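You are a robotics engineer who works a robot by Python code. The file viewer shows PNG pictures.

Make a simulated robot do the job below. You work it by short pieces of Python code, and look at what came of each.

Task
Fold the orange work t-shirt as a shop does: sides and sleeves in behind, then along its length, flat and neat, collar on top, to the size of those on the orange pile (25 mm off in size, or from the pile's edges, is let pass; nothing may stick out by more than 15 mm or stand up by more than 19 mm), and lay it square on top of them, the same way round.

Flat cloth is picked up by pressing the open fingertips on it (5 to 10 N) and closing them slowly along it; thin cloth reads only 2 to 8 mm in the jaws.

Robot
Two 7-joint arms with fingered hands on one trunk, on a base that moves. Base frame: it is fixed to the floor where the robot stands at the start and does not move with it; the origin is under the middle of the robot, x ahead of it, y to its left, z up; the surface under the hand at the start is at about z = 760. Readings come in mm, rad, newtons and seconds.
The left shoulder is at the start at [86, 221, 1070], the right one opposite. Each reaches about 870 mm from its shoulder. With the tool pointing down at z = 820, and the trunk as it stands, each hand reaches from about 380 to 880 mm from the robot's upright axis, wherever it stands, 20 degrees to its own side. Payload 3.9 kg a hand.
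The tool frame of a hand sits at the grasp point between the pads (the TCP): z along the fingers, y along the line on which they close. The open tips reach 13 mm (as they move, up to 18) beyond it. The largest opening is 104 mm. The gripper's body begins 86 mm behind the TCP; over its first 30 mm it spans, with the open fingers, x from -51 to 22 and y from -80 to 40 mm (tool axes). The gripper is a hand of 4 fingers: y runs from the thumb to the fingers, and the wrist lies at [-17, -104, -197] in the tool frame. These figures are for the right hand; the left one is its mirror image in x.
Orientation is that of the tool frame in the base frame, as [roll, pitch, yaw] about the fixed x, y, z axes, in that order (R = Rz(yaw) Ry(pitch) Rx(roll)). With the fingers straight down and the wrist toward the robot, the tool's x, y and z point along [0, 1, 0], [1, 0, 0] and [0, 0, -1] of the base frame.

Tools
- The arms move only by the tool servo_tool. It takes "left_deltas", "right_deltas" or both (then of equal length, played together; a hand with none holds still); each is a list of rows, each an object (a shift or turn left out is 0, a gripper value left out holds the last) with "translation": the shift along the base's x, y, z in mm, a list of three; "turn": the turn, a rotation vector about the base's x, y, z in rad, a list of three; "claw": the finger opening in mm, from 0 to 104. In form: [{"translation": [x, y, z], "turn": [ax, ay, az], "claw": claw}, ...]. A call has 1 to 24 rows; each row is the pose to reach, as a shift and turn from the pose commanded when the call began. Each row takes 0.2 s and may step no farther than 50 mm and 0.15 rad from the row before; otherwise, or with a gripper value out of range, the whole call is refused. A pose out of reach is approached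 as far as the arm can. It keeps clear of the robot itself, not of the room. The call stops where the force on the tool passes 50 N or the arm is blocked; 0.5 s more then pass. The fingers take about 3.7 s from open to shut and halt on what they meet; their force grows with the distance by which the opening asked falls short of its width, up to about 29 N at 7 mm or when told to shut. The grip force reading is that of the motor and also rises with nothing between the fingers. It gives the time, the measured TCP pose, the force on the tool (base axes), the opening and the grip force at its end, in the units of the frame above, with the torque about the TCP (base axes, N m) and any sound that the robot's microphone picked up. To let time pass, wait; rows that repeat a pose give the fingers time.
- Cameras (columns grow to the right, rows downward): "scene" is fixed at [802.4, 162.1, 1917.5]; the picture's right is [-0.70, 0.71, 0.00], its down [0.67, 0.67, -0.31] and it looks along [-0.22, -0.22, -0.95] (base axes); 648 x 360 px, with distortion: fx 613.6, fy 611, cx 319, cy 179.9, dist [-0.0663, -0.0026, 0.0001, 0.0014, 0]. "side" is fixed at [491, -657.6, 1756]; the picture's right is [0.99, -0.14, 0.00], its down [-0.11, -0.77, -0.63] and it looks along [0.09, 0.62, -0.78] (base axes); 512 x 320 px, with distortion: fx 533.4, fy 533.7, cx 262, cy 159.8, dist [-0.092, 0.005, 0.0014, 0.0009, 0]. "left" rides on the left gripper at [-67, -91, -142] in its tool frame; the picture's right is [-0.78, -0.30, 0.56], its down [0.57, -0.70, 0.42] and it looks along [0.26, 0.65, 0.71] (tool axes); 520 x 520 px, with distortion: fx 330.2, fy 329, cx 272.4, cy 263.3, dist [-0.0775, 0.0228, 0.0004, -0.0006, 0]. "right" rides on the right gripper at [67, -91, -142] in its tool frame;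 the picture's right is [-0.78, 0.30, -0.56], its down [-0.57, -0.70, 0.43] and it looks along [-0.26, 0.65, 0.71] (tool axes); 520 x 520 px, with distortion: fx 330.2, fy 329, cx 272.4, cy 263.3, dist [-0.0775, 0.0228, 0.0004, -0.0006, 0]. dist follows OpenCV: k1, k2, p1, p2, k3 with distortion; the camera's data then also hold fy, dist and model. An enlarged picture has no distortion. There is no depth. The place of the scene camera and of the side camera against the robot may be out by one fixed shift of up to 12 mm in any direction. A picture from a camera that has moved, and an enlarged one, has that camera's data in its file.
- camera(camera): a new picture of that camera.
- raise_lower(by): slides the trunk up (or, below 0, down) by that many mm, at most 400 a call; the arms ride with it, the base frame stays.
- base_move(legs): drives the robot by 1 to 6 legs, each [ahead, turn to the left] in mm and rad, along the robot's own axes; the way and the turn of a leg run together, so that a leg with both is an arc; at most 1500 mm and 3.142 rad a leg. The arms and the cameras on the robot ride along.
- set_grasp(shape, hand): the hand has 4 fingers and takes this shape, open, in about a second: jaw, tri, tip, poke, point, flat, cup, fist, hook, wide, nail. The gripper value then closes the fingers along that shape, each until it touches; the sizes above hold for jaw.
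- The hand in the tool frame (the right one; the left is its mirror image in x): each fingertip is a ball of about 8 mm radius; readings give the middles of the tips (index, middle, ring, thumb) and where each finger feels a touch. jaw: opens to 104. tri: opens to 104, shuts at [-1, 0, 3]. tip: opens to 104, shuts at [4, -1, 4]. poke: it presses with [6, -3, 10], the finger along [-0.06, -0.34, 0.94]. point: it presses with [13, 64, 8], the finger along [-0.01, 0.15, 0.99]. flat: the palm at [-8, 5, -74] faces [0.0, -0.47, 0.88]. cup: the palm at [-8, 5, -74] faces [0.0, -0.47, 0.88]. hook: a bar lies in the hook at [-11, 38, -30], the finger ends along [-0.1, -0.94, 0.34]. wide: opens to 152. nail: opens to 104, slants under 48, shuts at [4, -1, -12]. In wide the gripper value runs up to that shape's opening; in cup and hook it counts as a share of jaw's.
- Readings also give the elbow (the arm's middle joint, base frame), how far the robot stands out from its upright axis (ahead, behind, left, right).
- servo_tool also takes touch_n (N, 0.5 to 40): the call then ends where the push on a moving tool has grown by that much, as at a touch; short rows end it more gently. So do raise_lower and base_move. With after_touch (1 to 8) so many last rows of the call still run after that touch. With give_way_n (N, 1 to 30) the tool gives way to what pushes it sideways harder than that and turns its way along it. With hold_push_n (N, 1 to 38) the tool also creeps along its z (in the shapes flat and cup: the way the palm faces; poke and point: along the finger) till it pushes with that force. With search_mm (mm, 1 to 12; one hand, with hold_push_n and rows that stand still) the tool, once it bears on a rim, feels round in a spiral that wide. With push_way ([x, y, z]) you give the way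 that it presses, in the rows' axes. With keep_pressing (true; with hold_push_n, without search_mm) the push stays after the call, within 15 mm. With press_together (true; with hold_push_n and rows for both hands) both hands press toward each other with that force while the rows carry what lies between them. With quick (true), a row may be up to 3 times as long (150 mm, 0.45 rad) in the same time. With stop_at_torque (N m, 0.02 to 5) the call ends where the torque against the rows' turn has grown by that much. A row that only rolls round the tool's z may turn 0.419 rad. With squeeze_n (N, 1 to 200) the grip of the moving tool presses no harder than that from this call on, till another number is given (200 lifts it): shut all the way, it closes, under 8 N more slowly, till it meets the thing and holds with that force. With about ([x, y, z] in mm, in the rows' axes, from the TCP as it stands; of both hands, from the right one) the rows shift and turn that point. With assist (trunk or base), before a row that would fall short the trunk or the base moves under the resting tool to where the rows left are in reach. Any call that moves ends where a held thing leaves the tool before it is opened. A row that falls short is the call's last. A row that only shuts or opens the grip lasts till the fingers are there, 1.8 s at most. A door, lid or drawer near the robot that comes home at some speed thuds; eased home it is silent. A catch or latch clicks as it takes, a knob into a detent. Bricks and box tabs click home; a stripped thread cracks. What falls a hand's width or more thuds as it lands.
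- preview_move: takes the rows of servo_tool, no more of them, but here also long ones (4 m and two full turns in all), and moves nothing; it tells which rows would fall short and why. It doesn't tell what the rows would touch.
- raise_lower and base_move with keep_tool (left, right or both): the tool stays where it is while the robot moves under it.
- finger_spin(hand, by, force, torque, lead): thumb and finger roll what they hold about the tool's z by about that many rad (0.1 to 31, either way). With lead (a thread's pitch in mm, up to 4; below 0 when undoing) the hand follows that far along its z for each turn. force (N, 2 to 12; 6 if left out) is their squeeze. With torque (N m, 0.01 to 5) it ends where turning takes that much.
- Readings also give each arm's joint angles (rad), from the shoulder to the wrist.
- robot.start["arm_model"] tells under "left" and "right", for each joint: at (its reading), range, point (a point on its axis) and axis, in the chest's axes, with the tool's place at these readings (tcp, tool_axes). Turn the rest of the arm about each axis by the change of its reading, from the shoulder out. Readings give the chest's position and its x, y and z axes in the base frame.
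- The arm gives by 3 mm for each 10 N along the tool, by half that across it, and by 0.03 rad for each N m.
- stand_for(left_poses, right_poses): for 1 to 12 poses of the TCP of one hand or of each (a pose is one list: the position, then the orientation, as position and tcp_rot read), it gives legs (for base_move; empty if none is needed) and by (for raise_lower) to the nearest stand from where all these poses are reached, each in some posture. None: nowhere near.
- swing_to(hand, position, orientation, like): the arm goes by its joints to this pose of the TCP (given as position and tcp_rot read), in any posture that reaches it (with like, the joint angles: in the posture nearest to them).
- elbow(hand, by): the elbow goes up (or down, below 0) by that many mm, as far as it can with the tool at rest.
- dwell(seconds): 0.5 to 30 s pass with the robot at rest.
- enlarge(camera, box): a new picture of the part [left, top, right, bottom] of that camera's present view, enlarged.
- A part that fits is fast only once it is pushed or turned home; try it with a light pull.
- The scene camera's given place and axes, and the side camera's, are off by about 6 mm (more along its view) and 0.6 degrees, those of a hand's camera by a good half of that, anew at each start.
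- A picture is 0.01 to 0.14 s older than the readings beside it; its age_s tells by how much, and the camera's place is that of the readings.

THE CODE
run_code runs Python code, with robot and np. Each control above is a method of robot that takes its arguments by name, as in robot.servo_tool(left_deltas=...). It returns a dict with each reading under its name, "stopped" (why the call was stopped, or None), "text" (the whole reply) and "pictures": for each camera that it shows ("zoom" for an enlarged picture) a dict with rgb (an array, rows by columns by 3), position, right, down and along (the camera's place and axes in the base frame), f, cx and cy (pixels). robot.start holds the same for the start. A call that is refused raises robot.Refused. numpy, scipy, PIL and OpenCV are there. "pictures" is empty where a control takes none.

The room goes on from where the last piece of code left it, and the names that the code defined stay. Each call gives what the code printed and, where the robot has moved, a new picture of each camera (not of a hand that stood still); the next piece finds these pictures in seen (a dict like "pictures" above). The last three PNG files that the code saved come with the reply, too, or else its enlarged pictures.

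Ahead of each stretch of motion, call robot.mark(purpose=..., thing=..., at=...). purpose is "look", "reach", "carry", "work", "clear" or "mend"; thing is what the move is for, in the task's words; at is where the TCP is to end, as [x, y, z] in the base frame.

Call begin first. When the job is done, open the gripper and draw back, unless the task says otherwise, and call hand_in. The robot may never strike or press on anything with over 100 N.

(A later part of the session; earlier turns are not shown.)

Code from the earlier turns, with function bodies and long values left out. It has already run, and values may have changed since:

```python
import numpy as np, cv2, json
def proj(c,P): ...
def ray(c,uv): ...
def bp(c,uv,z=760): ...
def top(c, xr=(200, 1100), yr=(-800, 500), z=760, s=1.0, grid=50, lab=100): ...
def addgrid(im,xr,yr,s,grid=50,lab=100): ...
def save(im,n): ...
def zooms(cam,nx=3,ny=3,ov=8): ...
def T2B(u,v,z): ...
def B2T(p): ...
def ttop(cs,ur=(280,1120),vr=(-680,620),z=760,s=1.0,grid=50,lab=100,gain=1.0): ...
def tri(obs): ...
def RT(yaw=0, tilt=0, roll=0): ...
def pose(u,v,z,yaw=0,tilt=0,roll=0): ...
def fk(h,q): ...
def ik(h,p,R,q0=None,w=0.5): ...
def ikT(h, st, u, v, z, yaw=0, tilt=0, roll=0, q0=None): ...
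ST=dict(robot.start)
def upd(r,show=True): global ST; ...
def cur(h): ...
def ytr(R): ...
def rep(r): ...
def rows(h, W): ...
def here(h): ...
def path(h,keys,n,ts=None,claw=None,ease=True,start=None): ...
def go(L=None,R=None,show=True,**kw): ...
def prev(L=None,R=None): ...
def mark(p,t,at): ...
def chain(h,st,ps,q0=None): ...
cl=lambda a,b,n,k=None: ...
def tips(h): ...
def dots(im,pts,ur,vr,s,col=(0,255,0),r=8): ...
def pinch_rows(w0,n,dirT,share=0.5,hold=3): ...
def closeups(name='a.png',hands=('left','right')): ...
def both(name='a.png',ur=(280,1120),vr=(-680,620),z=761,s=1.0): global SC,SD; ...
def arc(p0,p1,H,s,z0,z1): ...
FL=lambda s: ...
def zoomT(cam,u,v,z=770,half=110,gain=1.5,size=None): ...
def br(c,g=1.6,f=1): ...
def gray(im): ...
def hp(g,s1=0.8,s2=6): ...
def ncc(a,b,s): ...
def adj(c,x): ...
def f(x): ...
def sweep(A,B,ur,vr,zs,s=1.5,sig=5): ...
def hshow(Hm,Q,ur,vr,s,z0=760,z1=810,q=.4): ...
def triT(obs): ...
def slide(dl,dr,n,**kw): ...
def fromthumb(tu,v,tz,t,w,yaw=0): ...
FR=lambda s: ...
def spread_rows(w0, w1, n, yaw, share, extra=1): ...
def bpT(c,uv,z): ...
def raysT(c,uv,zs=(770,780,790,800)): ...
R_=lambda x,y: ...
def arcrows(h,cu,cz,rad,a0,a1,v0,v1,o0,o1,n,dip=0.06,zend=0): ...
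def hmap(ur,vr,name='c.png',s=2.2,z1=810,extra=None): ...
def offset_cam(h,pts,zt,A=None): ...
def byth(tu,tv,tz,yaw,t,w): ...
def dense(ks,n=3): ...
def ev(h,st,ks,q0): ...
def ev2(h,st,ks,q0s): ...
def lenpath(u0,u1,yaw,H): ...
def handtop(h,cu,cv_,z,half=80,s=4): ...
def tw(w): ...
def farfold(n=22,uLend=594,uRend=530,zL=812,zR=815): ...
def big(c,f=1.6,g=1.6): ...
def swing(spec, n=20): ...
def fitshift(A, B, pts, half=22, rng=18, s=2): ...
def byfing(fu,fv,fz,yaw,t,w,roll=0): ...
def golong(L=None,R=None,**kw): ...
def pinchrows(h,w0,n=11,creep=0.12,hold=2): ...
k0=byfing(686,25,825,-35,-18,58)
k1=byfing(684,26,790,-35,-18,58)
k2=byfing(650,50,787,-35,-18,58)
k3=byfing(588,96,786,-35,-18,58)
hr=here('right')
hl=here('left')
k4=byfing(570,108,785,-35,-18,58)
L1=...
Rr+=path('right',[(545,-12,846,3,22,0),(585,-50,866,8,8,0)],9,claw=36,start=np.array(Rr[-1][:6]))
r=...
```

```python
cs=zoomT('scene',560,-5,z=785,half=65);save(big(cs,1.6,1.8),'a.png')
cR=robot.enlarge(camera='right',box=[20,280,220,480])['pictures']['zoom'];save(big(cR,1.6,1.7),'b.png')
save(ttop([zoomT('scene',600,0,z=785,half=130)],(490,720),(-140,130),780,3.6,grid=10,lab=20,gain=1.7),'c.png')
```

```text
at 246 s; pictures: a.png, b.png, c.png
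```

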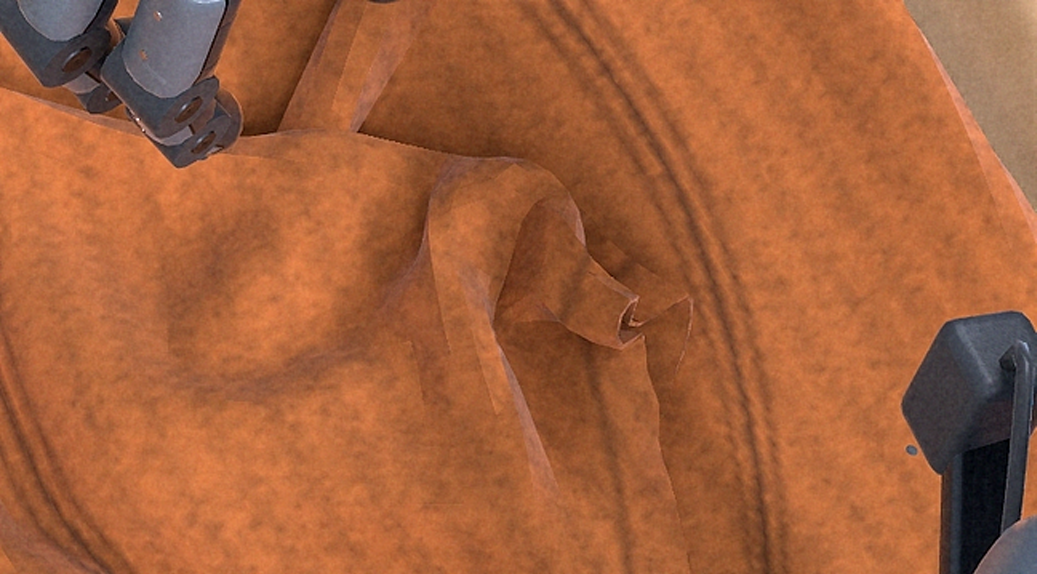

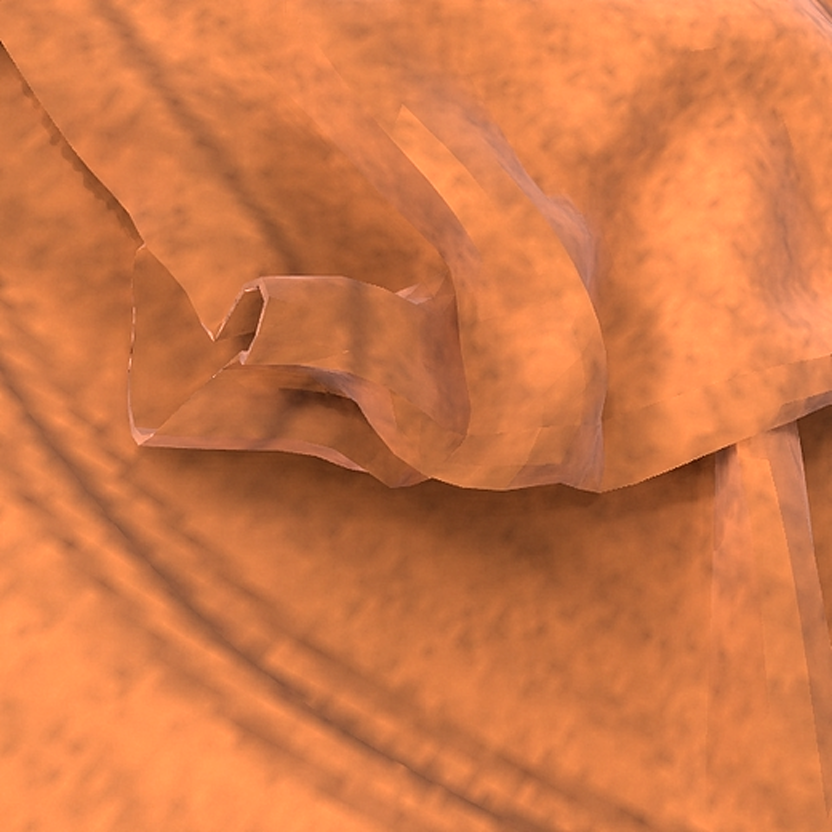

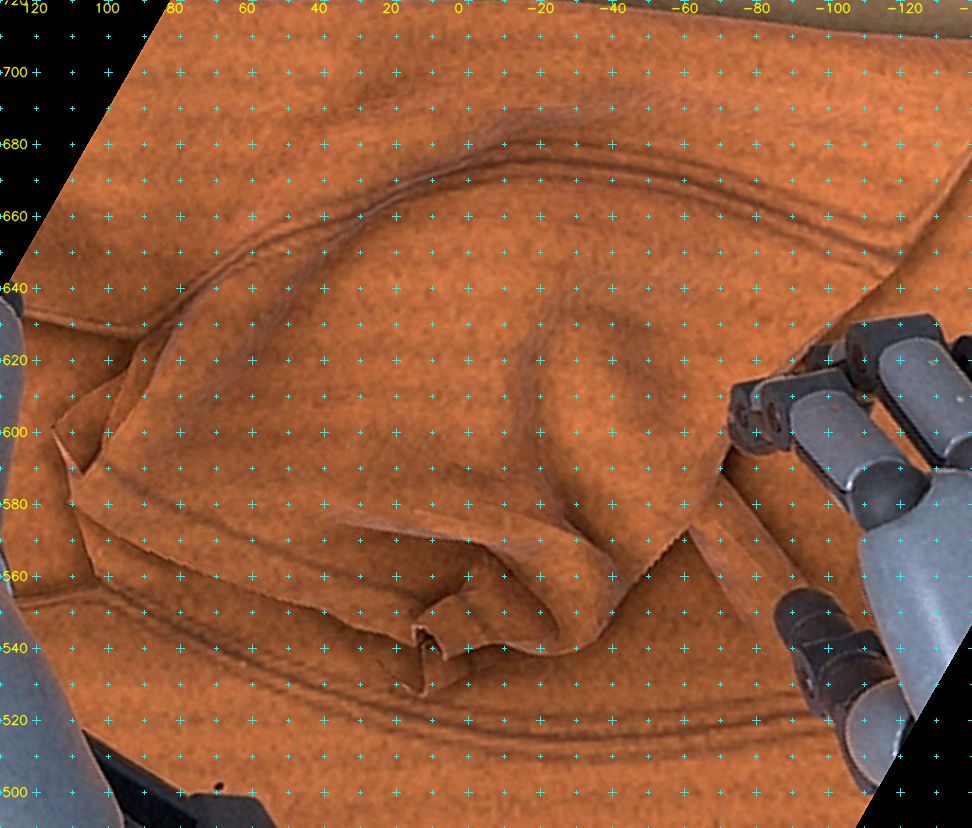

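```python
A=[zoomT('scene',u,v,half=100) for u in (500,600) for v in (-40,70)]
B=zooms('right',3,3)
b=fitshift(A,B,[(500,10,767),(490,-40,767),(505,55,767)],half=18);print(b)
x=np.r_[T2B(b[1],b[2],b[3]),0,0,0];cRa=adj(cR,x)
for nm,a,bb in (('tubeTop',(620,345),(250,287)),('tubeTop2',(637,298),(246,358)),('lowcorner',(691,298),(138,443)),('loop',(520,160),(500,488))):
    p=triT([(cs,np.array(a)/1.6-.2),(cRa,np.array(bb)/1.6-.2)]);print(nm,p,'told',np.round(p[0]-np.array(b[1:]),1))
ur,vr=(490,720),(-110,130)
Hm,Q=sweep(A+[zoomT('scene',690,v,half=100) for v in (-40,70)],adj(B,x),ur,vr,np.arange(758,815,1.),s=3.4,sig=10)
save(hshow(Hm,Q,ur,vr,3.4,z1=810),'c.png')
```

```text
(np.float32(0.32071096), np.float64(-0.5), np.float64(-7.5), np.float64(8.0))
tubeTop (array([547. ,  16.4, 785. ]), [array([-0.2, -0.1]), array([-0.3,  0. ])]) told [547.5  23.9 777. ]
tubeTop2 (array([538.3,   9.2, 786.8]), [array([0.1, 0.1]), array([ 0.2, -0. ])]) told [538.8  16.7 778.8]
lowcorner (array([525.4,  12.1, 775.7]), [array([1.1, 0.4]), array([ 2.4, -0.3])]) told [525.9  19.6 767.7]
loop (array([544.6, -32.8, 786.4]), [array([1.4, 1.2]), array([2.8, 0.3])]) told [545.1 -25.3 778.4]
at 246 s; pictures: c.png
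```

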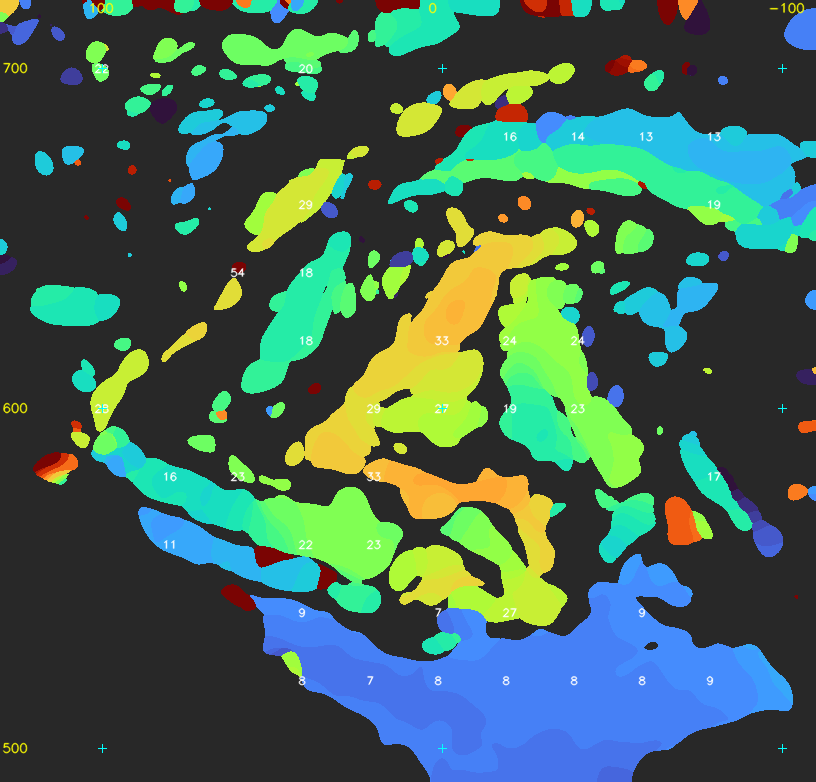

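```python
mark('mend','far sleeve tip of the orange t-shirt',(544,12,777))
Rr=path('right',[(556,2,830,0,12,0),(545,12,800,-2,12,0)],8,claw=list(np.linspace(33,26,8)))
r=prev(R=Rr+path('right',[(544,12,776,-2,12,0),(520,0,800,15,18,0),(495,-10,790,30,28,0)],10,start=np.array(Rr[-1][:6])))
if 'every row is in reach' in r['text']:
    r=go(R=Rr)
    cR2=robot.enlarge(camera='right',box=[150,260,350,460])['pictures']['zoom'];save(big(cR2,1.6,1.7),'b.png')
    print(tips('right'))
```

```text
every row is in reach
right fingertips at the last pose, as now bent (base frame): [[495.0, -125.0, 799.0], [501.0, -144.0, 799.0], [505.0, -165.0, 802.0], [453.0, -145.0, 775.0]]
t 247.7 stopped: None
  left T [599.1 189.8 849.7] ytr [-15.2 -18.3  -0.3] F [ 0.4 -0.2 -0.9] w 58.3 g 0.1 q [ 0.75  0.72 -1.08  2.03  0.76 -1.4   0.8 ]
  right T [544.6  12.8 800.4] ytr [-1.8 12.2 -0.1] F [ 0.2 -0.5  0.1] w 27.0 g 0.2 q [-0.2   0.66 -1.    2.23 -0.68 -1.4   1.44]
  base [150.2  40.8] 15.2 chest z 1198.8
   right joints allow a turn about the tool's z of [1.222, -3.665]
[[ 5.65431993e+02  2.14112049e+01  8.00614699e+02]
 [ 5.65294434e+02  6.05961637e-01  8.01076142e+02]
 [ 5.64632127e+02 -1.81789927e+01  8.02838765e+02]
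 [ 5.25139403e+02  1.26711128e+01  7.93024710e+02]]
at 248 s; pictures: scene, right, side, b.png
```

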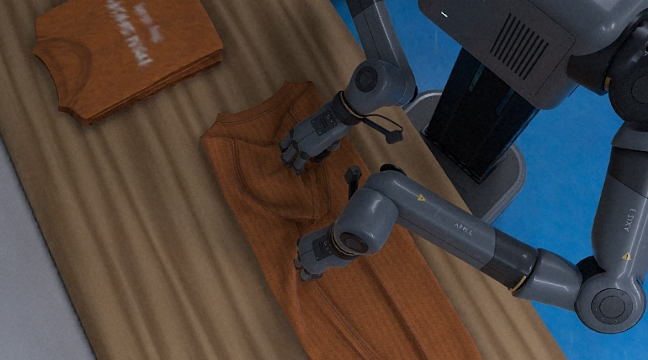

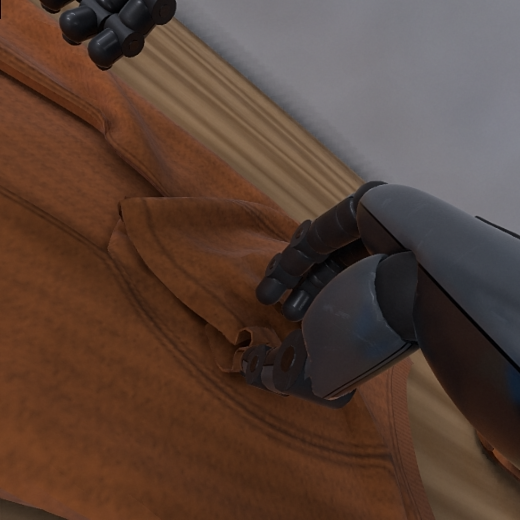

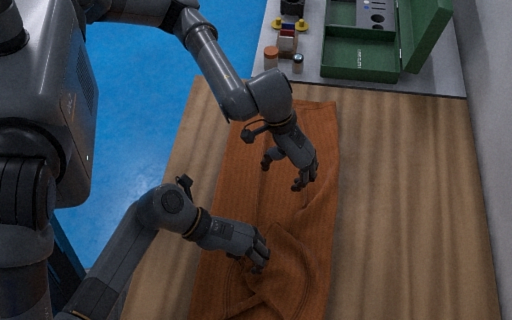

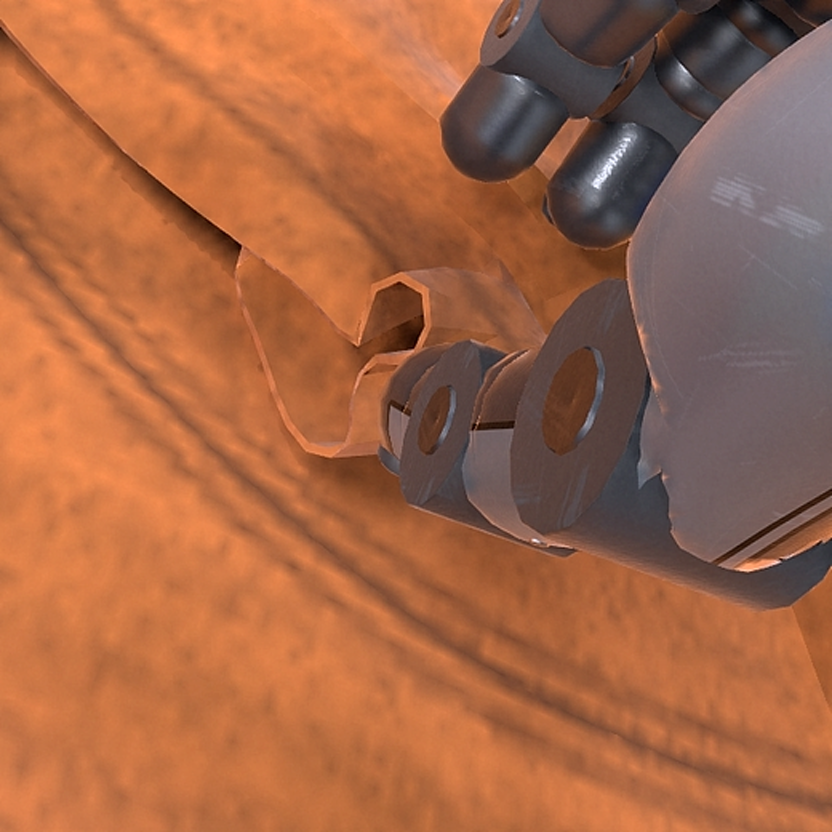

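```python
for nm,a,bb in (('looptop',(258,280),(402,273)),('loopR',(246,358),(424,345)),('valley',(213,338),(358,345)),('lobe',(138,443),(310,453))):
    print(nm,triT([(cR,np.array(a)/1.6-.2),(cR2,np.array(bb)/1.6-.2)]))
```

```text
looptop (array([544.9,  22.7, 788. ]), [array([-0. , -0.3]), array([-0.1,  0.2])])
loopR (array([536.2,  16.3, 787.6]), [array([ 0.1, -1.7]), array([0.2, 1.7])])
valley (array([538.3,  21.9, 778.5]), [array([-0.2,  1.1]), array([-0.3, -1.2])])
lobe (array([525.4,  19.9, 769.4]), [array([ 0.2, -1.5]), array([0.1, 1.4])])
at 248 s; pictures: none, as the robot has not moved
```

```python
Rr=path('right',[(541,13,785,-2,11,0)],3,claw=26)+[[541,13,785,-2,11,0,w] for w in (20,14,8,3,0,0)]
r=go(R=Rr)
print(ST['right_fingertips'])
if ST['right_gripper_width']>1:
    Rr=path('right',[(532,4,808,6,16,0),(520,-6,830,16,24,0)],8)
    r=go(R=Rr)
cR2=robot.enlarge(camera='right',box=[90,160,390,460])['pictures']['zoom'];save(big(cR2,1.6,1.7),'b.png')
cs=zoomT('scene',590,0,z=790,half=110);save(big(cs,1.6,1.8),'a.png')
cd=zoomT('side',600,-10,z=785,half=95);save(big(cd,2,1.7),'c.png')
```

```text
t 250.4 stopped: None
  left T [599.  189.8 849.7] ytr [-15.2 -18.3  -0.3] F [ 0.1  0.2 -0.8] w 58.3 g 0.0 q [ 0.75  0.72 -1.08  2.03  0.76 -1.4   0.8 ]
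  right T [541.2  12.5 784.8] ytr [-2.1 11.   0.1] F [ 0.4 -0.6  0.1] w 7.9 g 29.1 q [-0.21  0.65 -1.    2.19 -0.67 -1.38  1.46]
  base [150.2  40.8] 15.2 chest z 1198.8
   left_mean force [0.33, 0.0, -0.9]
   right_mean force [0.04, -0.63, 0.12]
   right joints allow a turn about the tool's z of [1.396, -3.665]
[[7.4, 10.6, 2.8], [-10.8, 11.4, 3.6], [-29.2, 7.5, 0.8], [-0.4, -0.4, -2.5]]
t 252.5 stopped: None
  left T [599.1 189.7 849.7] ytr [-15.2 -18.3  -0.3] F [ 0.2 -0.  -1.2] w 58.3 g 0.0 q [ 0.75  0.72 -1.08  2.03  0.76 -1.4   0.8 ]
  right T [519.7  -5.  830. ] ytr [15.9 23.9  0.2] F [-0.  -0.3  0.2] w 7.6 g 28.6 q [-0.33  1.01 -1.01  2.35 -0.95 -1.05  1.61]
  base [150.2  40.8] 15.2 chest z 1199.1
   right joints allow a turn about the tool's z of [1.745, -4.538]
at 252 s; pictures: scene, right, side, b.png, a.png, c.png
```

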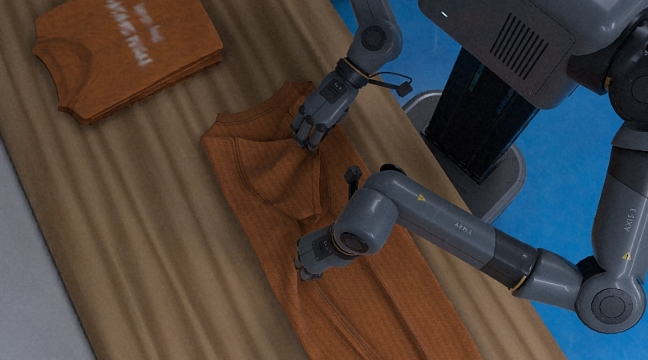

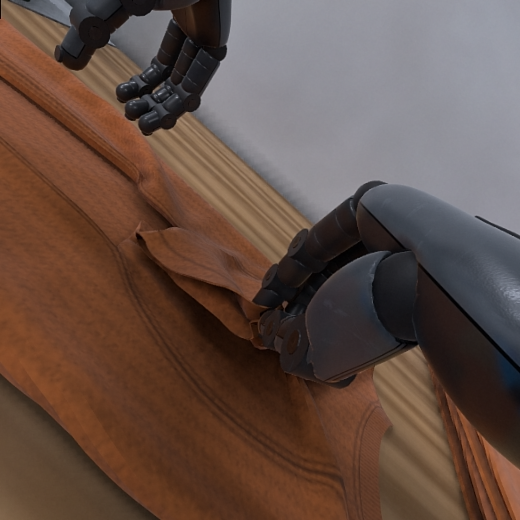

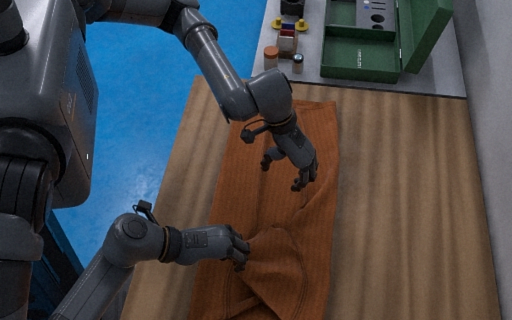

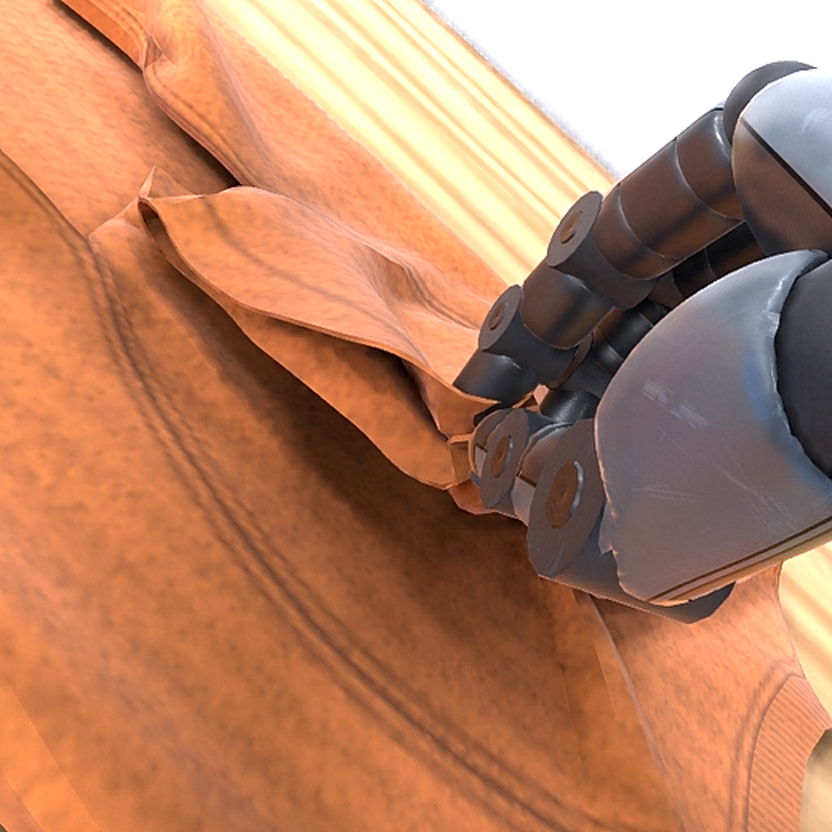

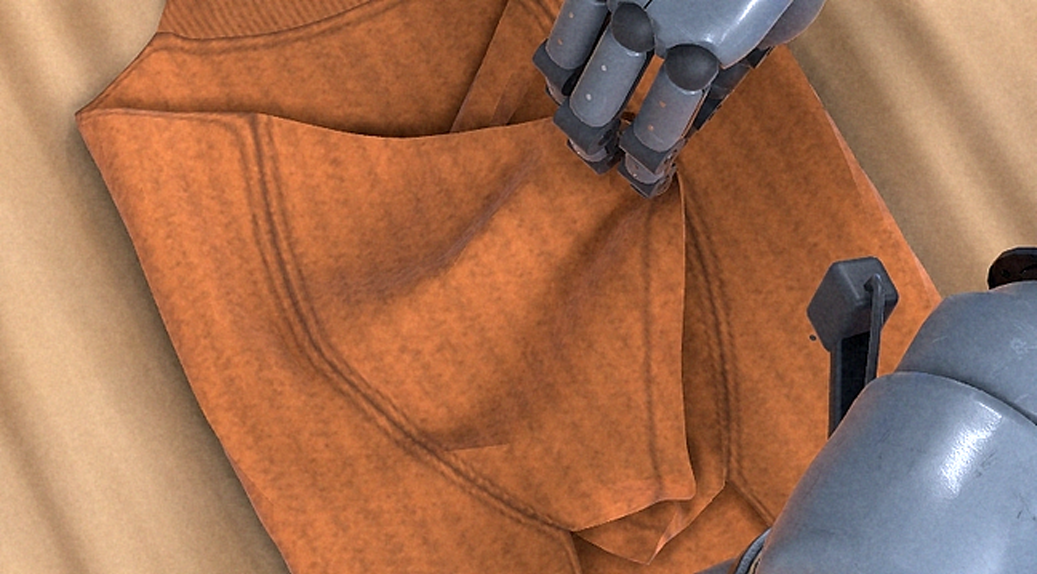

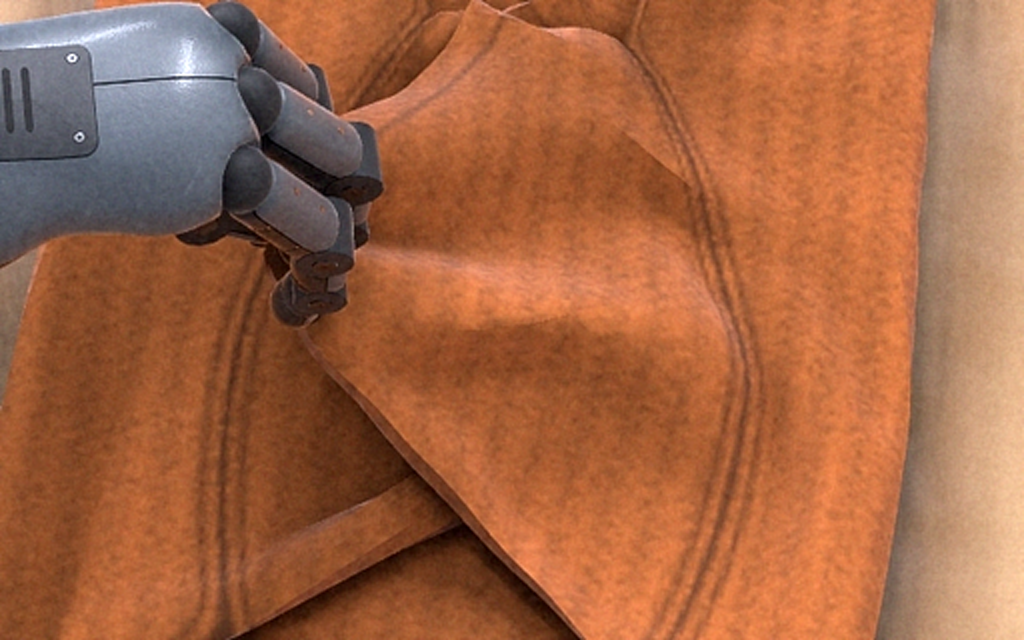

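```python
Rr=path('right',[(508,-10,792,24,30,0)],6)
r=go(R=Rr)
Hm,Q=hmap((490,740),(-125,150),'c.png',s=3.0,z1=805)
cR2=robot.enlarge(camera='right',box=[90,140,390,440])['pictures']['zoom'];save(big(cR2,1.6,1.5),'b.png')
```

```text
t 254.1 stopped: None
  left T [599.2 189.6 849.7] ytr [-15.2 -18.3  -0.3] F [ 0.3 -0.  -1. ] w 58.3 g 0.0 q [ 0.75  0.72 -1.08  2.03  0.76 -1.4   0.8 ]
  right T [508.5 -10.8 791.4] ytr [24.1 30.3 -0.3] F [-0.2 -0.5  0.4] w 7.6 g 29.4 q [-0.34  1.09 -1.03  2.16 -1.27 -0.88  1.93]
  base [150.2  40.8] 15.2 chest z 1199.2
   right joints allow a turn about the tool's z of [2.094, -6.109]
at 254 s; pictures: scene, right, side, c.png, b.png
```

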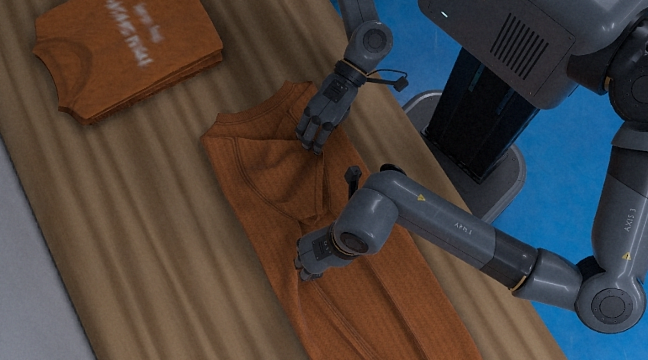

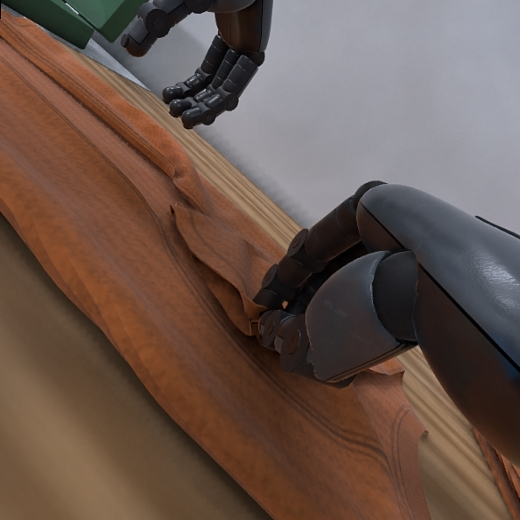

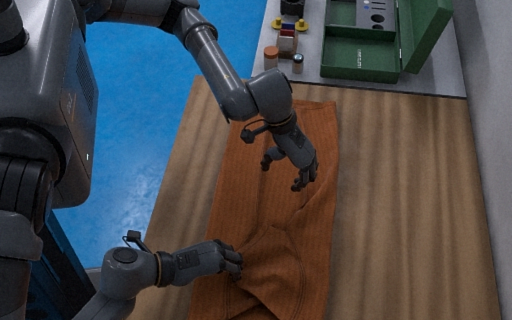

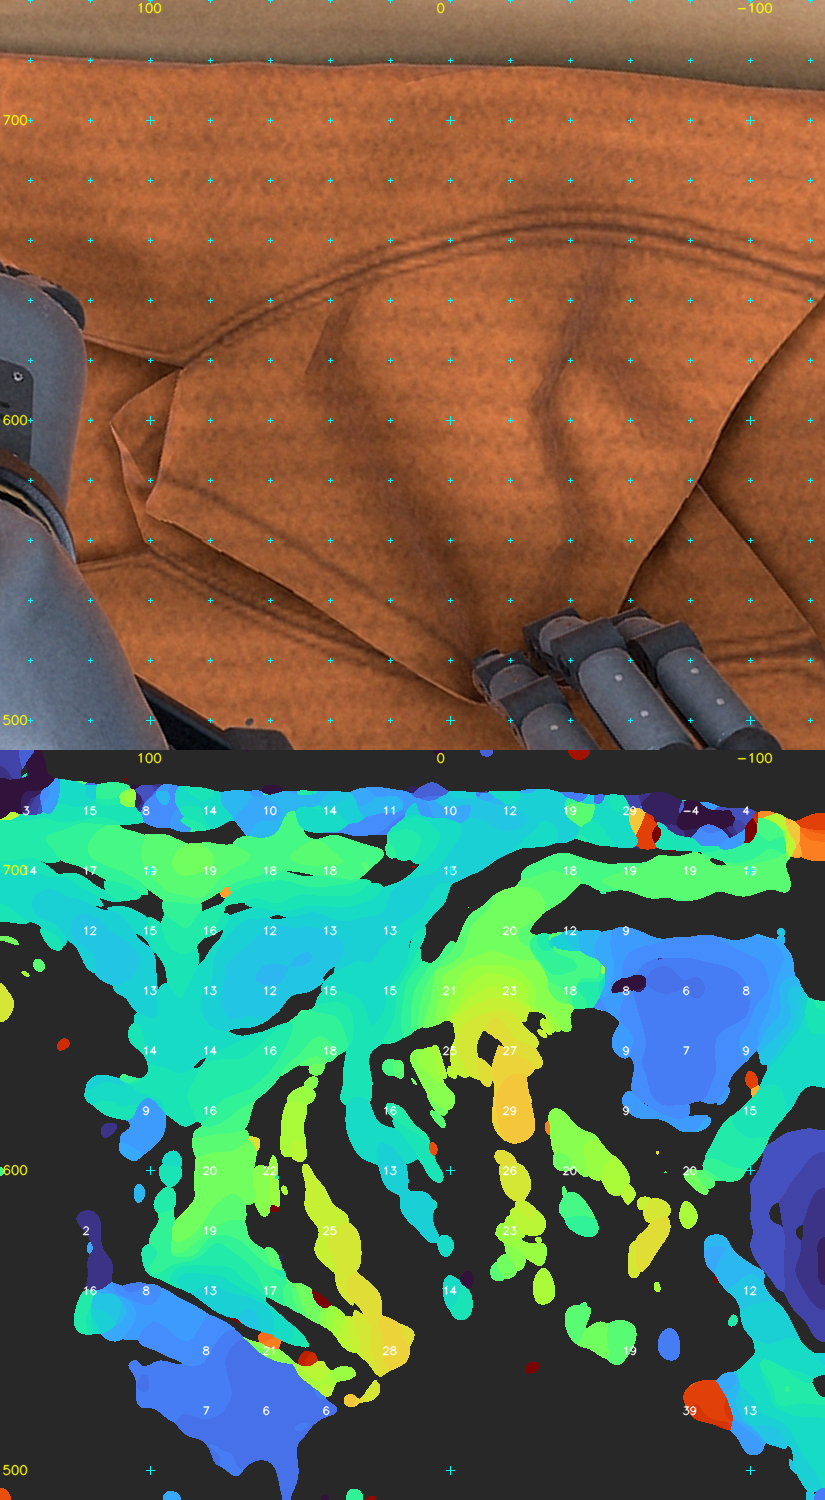

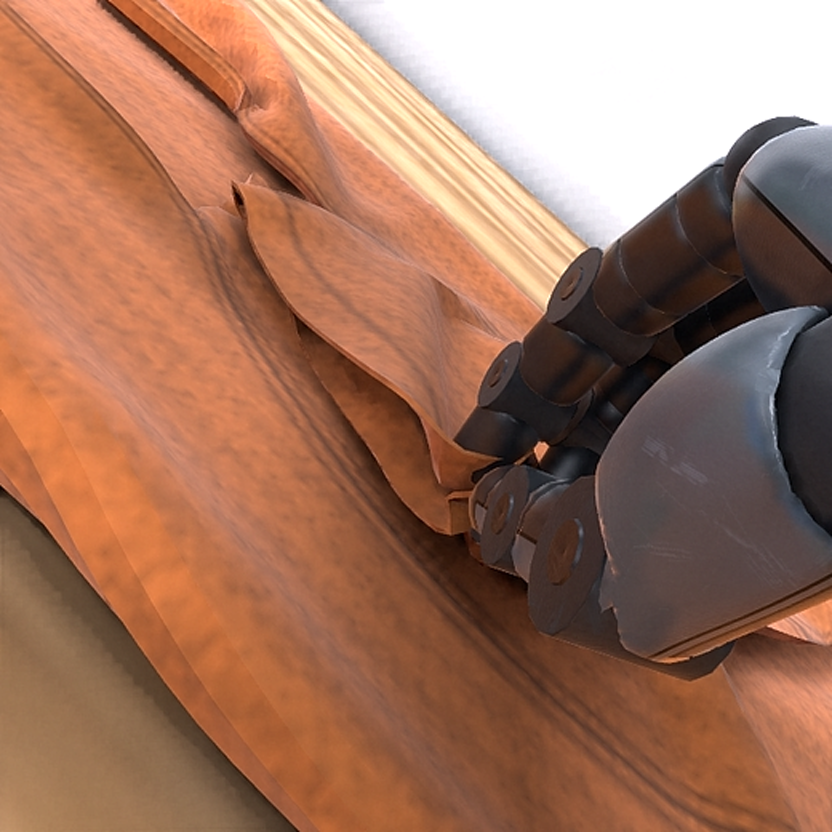

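```python
mark('clear','far sleeve tip',(540,-50,850))
Rr=[[u,v,z,24,t,0,w] for u,v,z,t,w in ((506,-12,793,30,13),(504,-13,795,30,19),(502,-14,798,29,25),(500,-15,803,28,31))]
Rr+=path('right',[(503,-18,826,22,24,0),(560,-50,850,16,12,0)],9,claw=34,start=np.array(Rr[-1][:6]))
k0=byfing(700,205,815,0,-18,58)
L1=path('left',[k0[:6]],13,claw=58)
r=prev(L1,Rr)
if 'every row is in reach' in r['text']:
    r=go(L1,Rr)
    both('a.png',ur=(380,860),vr=(-260,580),s=1.3)
    cR=robot.enlarge(camera='right',box=[10,260,270,520])['pictures']['zoom'];save(big(cR,1.6,1.7),'c.png')
```

```text
every row is in reach
left fingertips at the last pose, as now bent (base frame): [[727.0, 4.0, 815.0], [732.0, 24.0, 816.0], [739.0, 45.0, 819.0], [661.0, 33.0, 840.0]]
right fingertips at the last pose, as now bent (base frame): [[538.0, -188.0, 850.0], [538.0, -207.0, 850.0], [533.0, -226.0, 851.0], [526.0, -196.0, 853.0]]
t 257.2 stopped: None
  left T [666.  205.2 830.8] ytr [  0.  -18.    0.2] F [ 0.3 -0.2 -0.7] w 58.3 g 0.0 q [ 0.8   0.59 -1.06  1.75  0.72 -1.4   0.93]
  right T [559.8 -49.8 851.2] ytr [16.1 11.9 -0.1] F [ 0.1 -0.6  0.2] w 33.8 g 0.0 q [-0.28  1.24 -0.79  2.51 -0.39 -1.04  1.45]
  base [150.2  40.8] 15.2 chest z 1197.7
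   left joints allow a turn about the tool's z of [1.92, -2.094]
   right joints allow a turn about the tool's z of [1.571, -1.047]
at 257 s; pictures: scene, right, left, side, a.png, b.png, c.png
```

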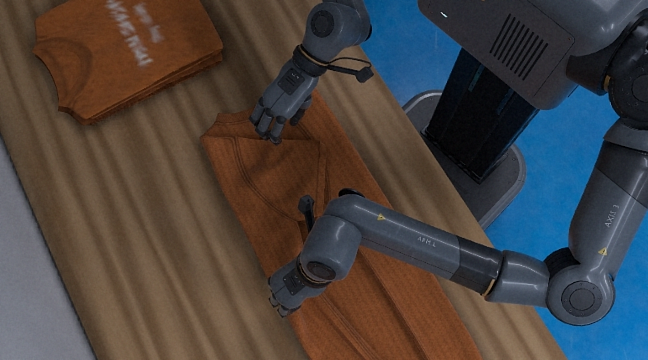

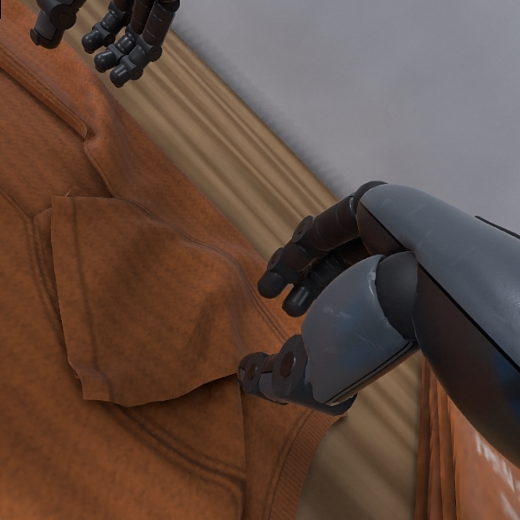

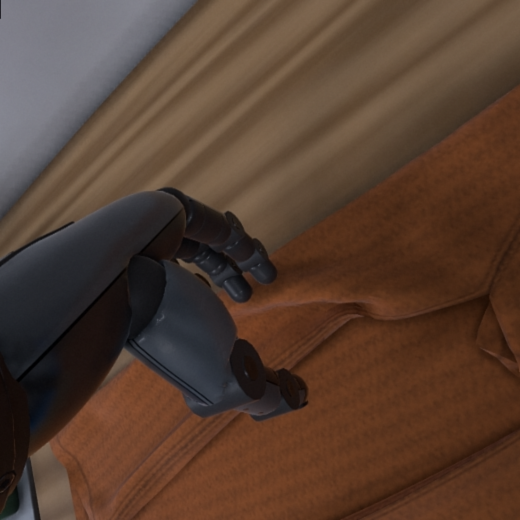

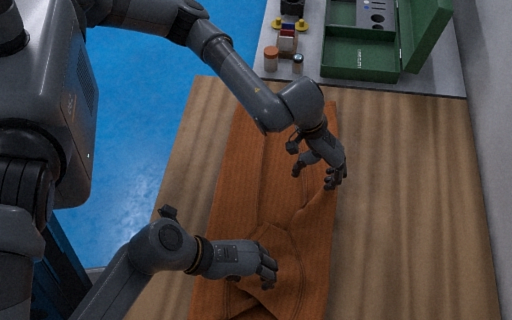

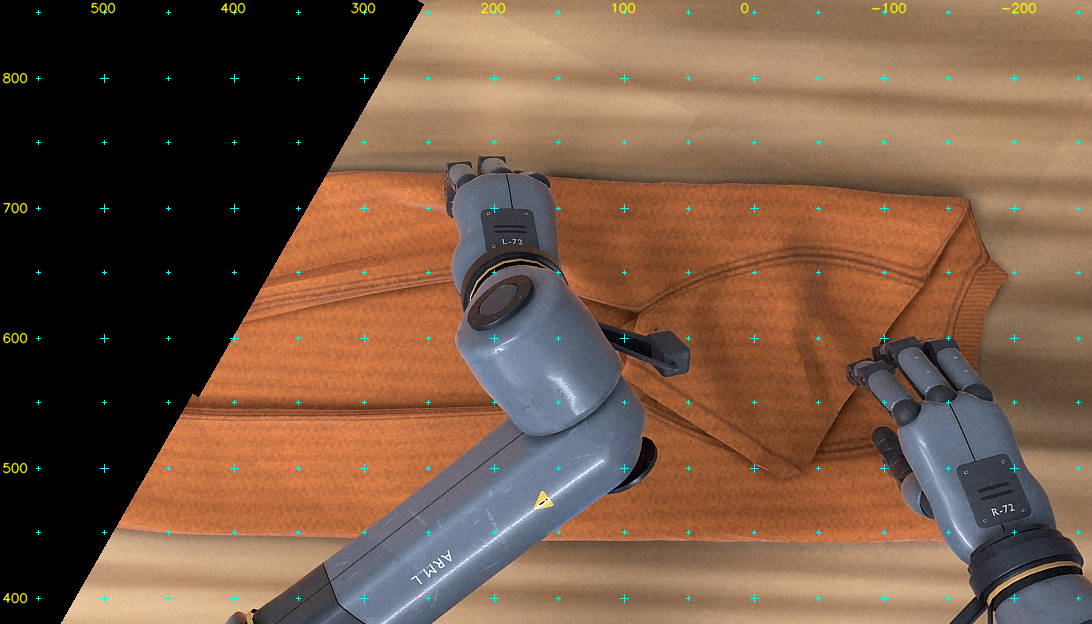

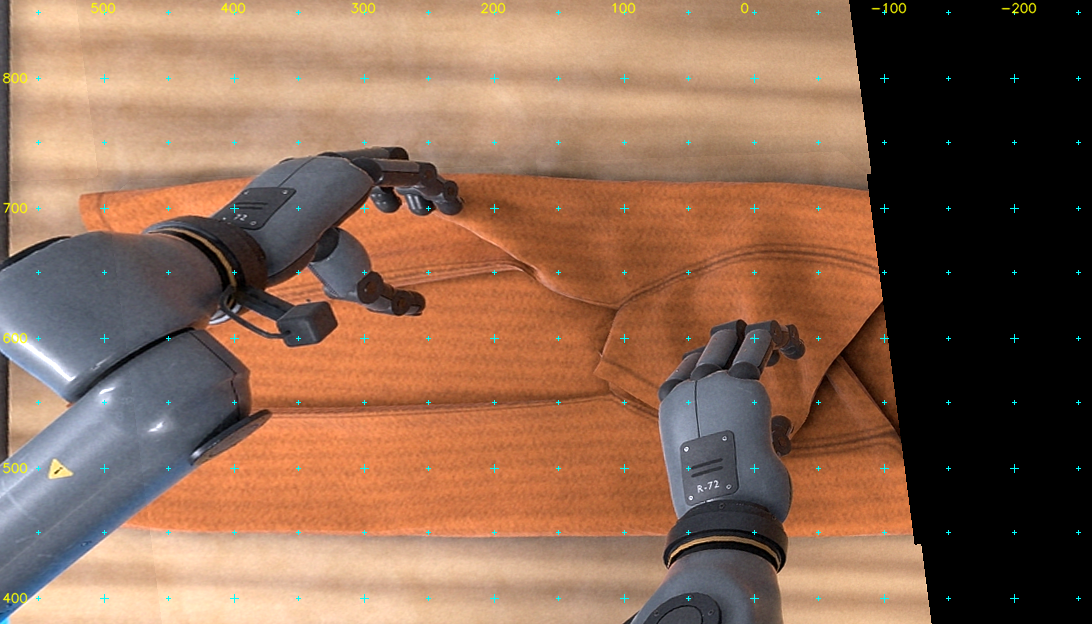

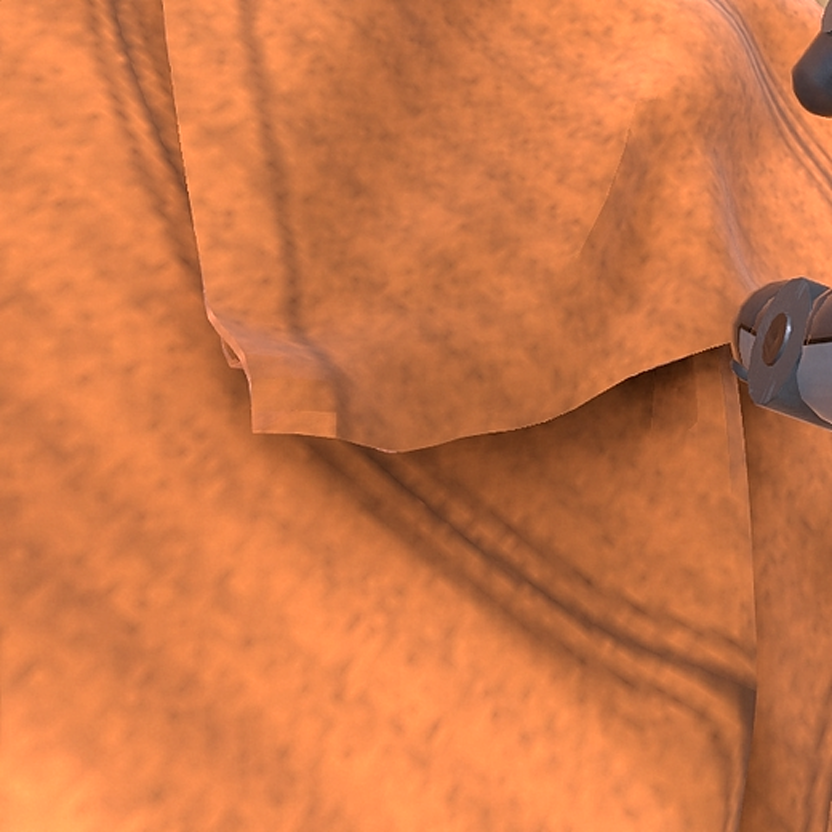

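```python
mark('work','smooth the far flap of the orange t-shirt',(585,245,798))
k1=byfing(708,203,786,0,-18,58);k2=byfing(682,210,782,0,-18,58);k3=byfing(622,240,782,0,-18,58)
L1=path('left',[k1[:6]],5,claw=58)+path('left',[k2[:6],k3[:6]],12,claw=58,start=np.array(k1[:6]))
L1+=path('left',[(k3[0]-2,k3[1]+6,825,-3,-17,0),(560,330,860,-25,-10,0)],7,claw=58,start=np.array(k3[:6]))
r=prev(L=L1)
if 'every row is in reach' in r['text']:
    r=go(L=L1)
    both('a.png',ur=(380,860),vr=(-260,580),s=1.3)
    cR=robot.enlarge(camera='right',box=[0,0,260,260])['pictures']['zoom'];save(big(cR,1.6,1.5),'c.png')
```

```text
every row is in reach
left fingertips at the last pose, as now bent (base frame): [[648.0, 140.0, 850.0], [662.0, 156.0, 850.0], [676.0, 172.0, 853.0], [599.0, 196.0, 864.0]]
t 262.5 stopped: None
  left T [559.6 329.7 859.7] ytr [-24.8 -10.1  -0.1] F [ 0.1 -0.2 -0.3] w 58.3 g 0.1 q [ 0.5   1.24 -0.88  2.24  0.94 -1.01  0.42]
  right T [559.9 -49.7 851.1] ytr [16.1 12.  -0.2] F [ 0.1 -0.6  0.2] w 33.8 g 0.0 q [-0.28  1.24 -0.8   2.51 -0.4  -1.04  1.45]
  base [150.2  40.8] 15.2 chest z 1199.5
   left joints allow a turn about the tool's z of [3.491, -1.396]
at 262 s; pictures: scene, left, side, a.png, b.png, c.png
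```

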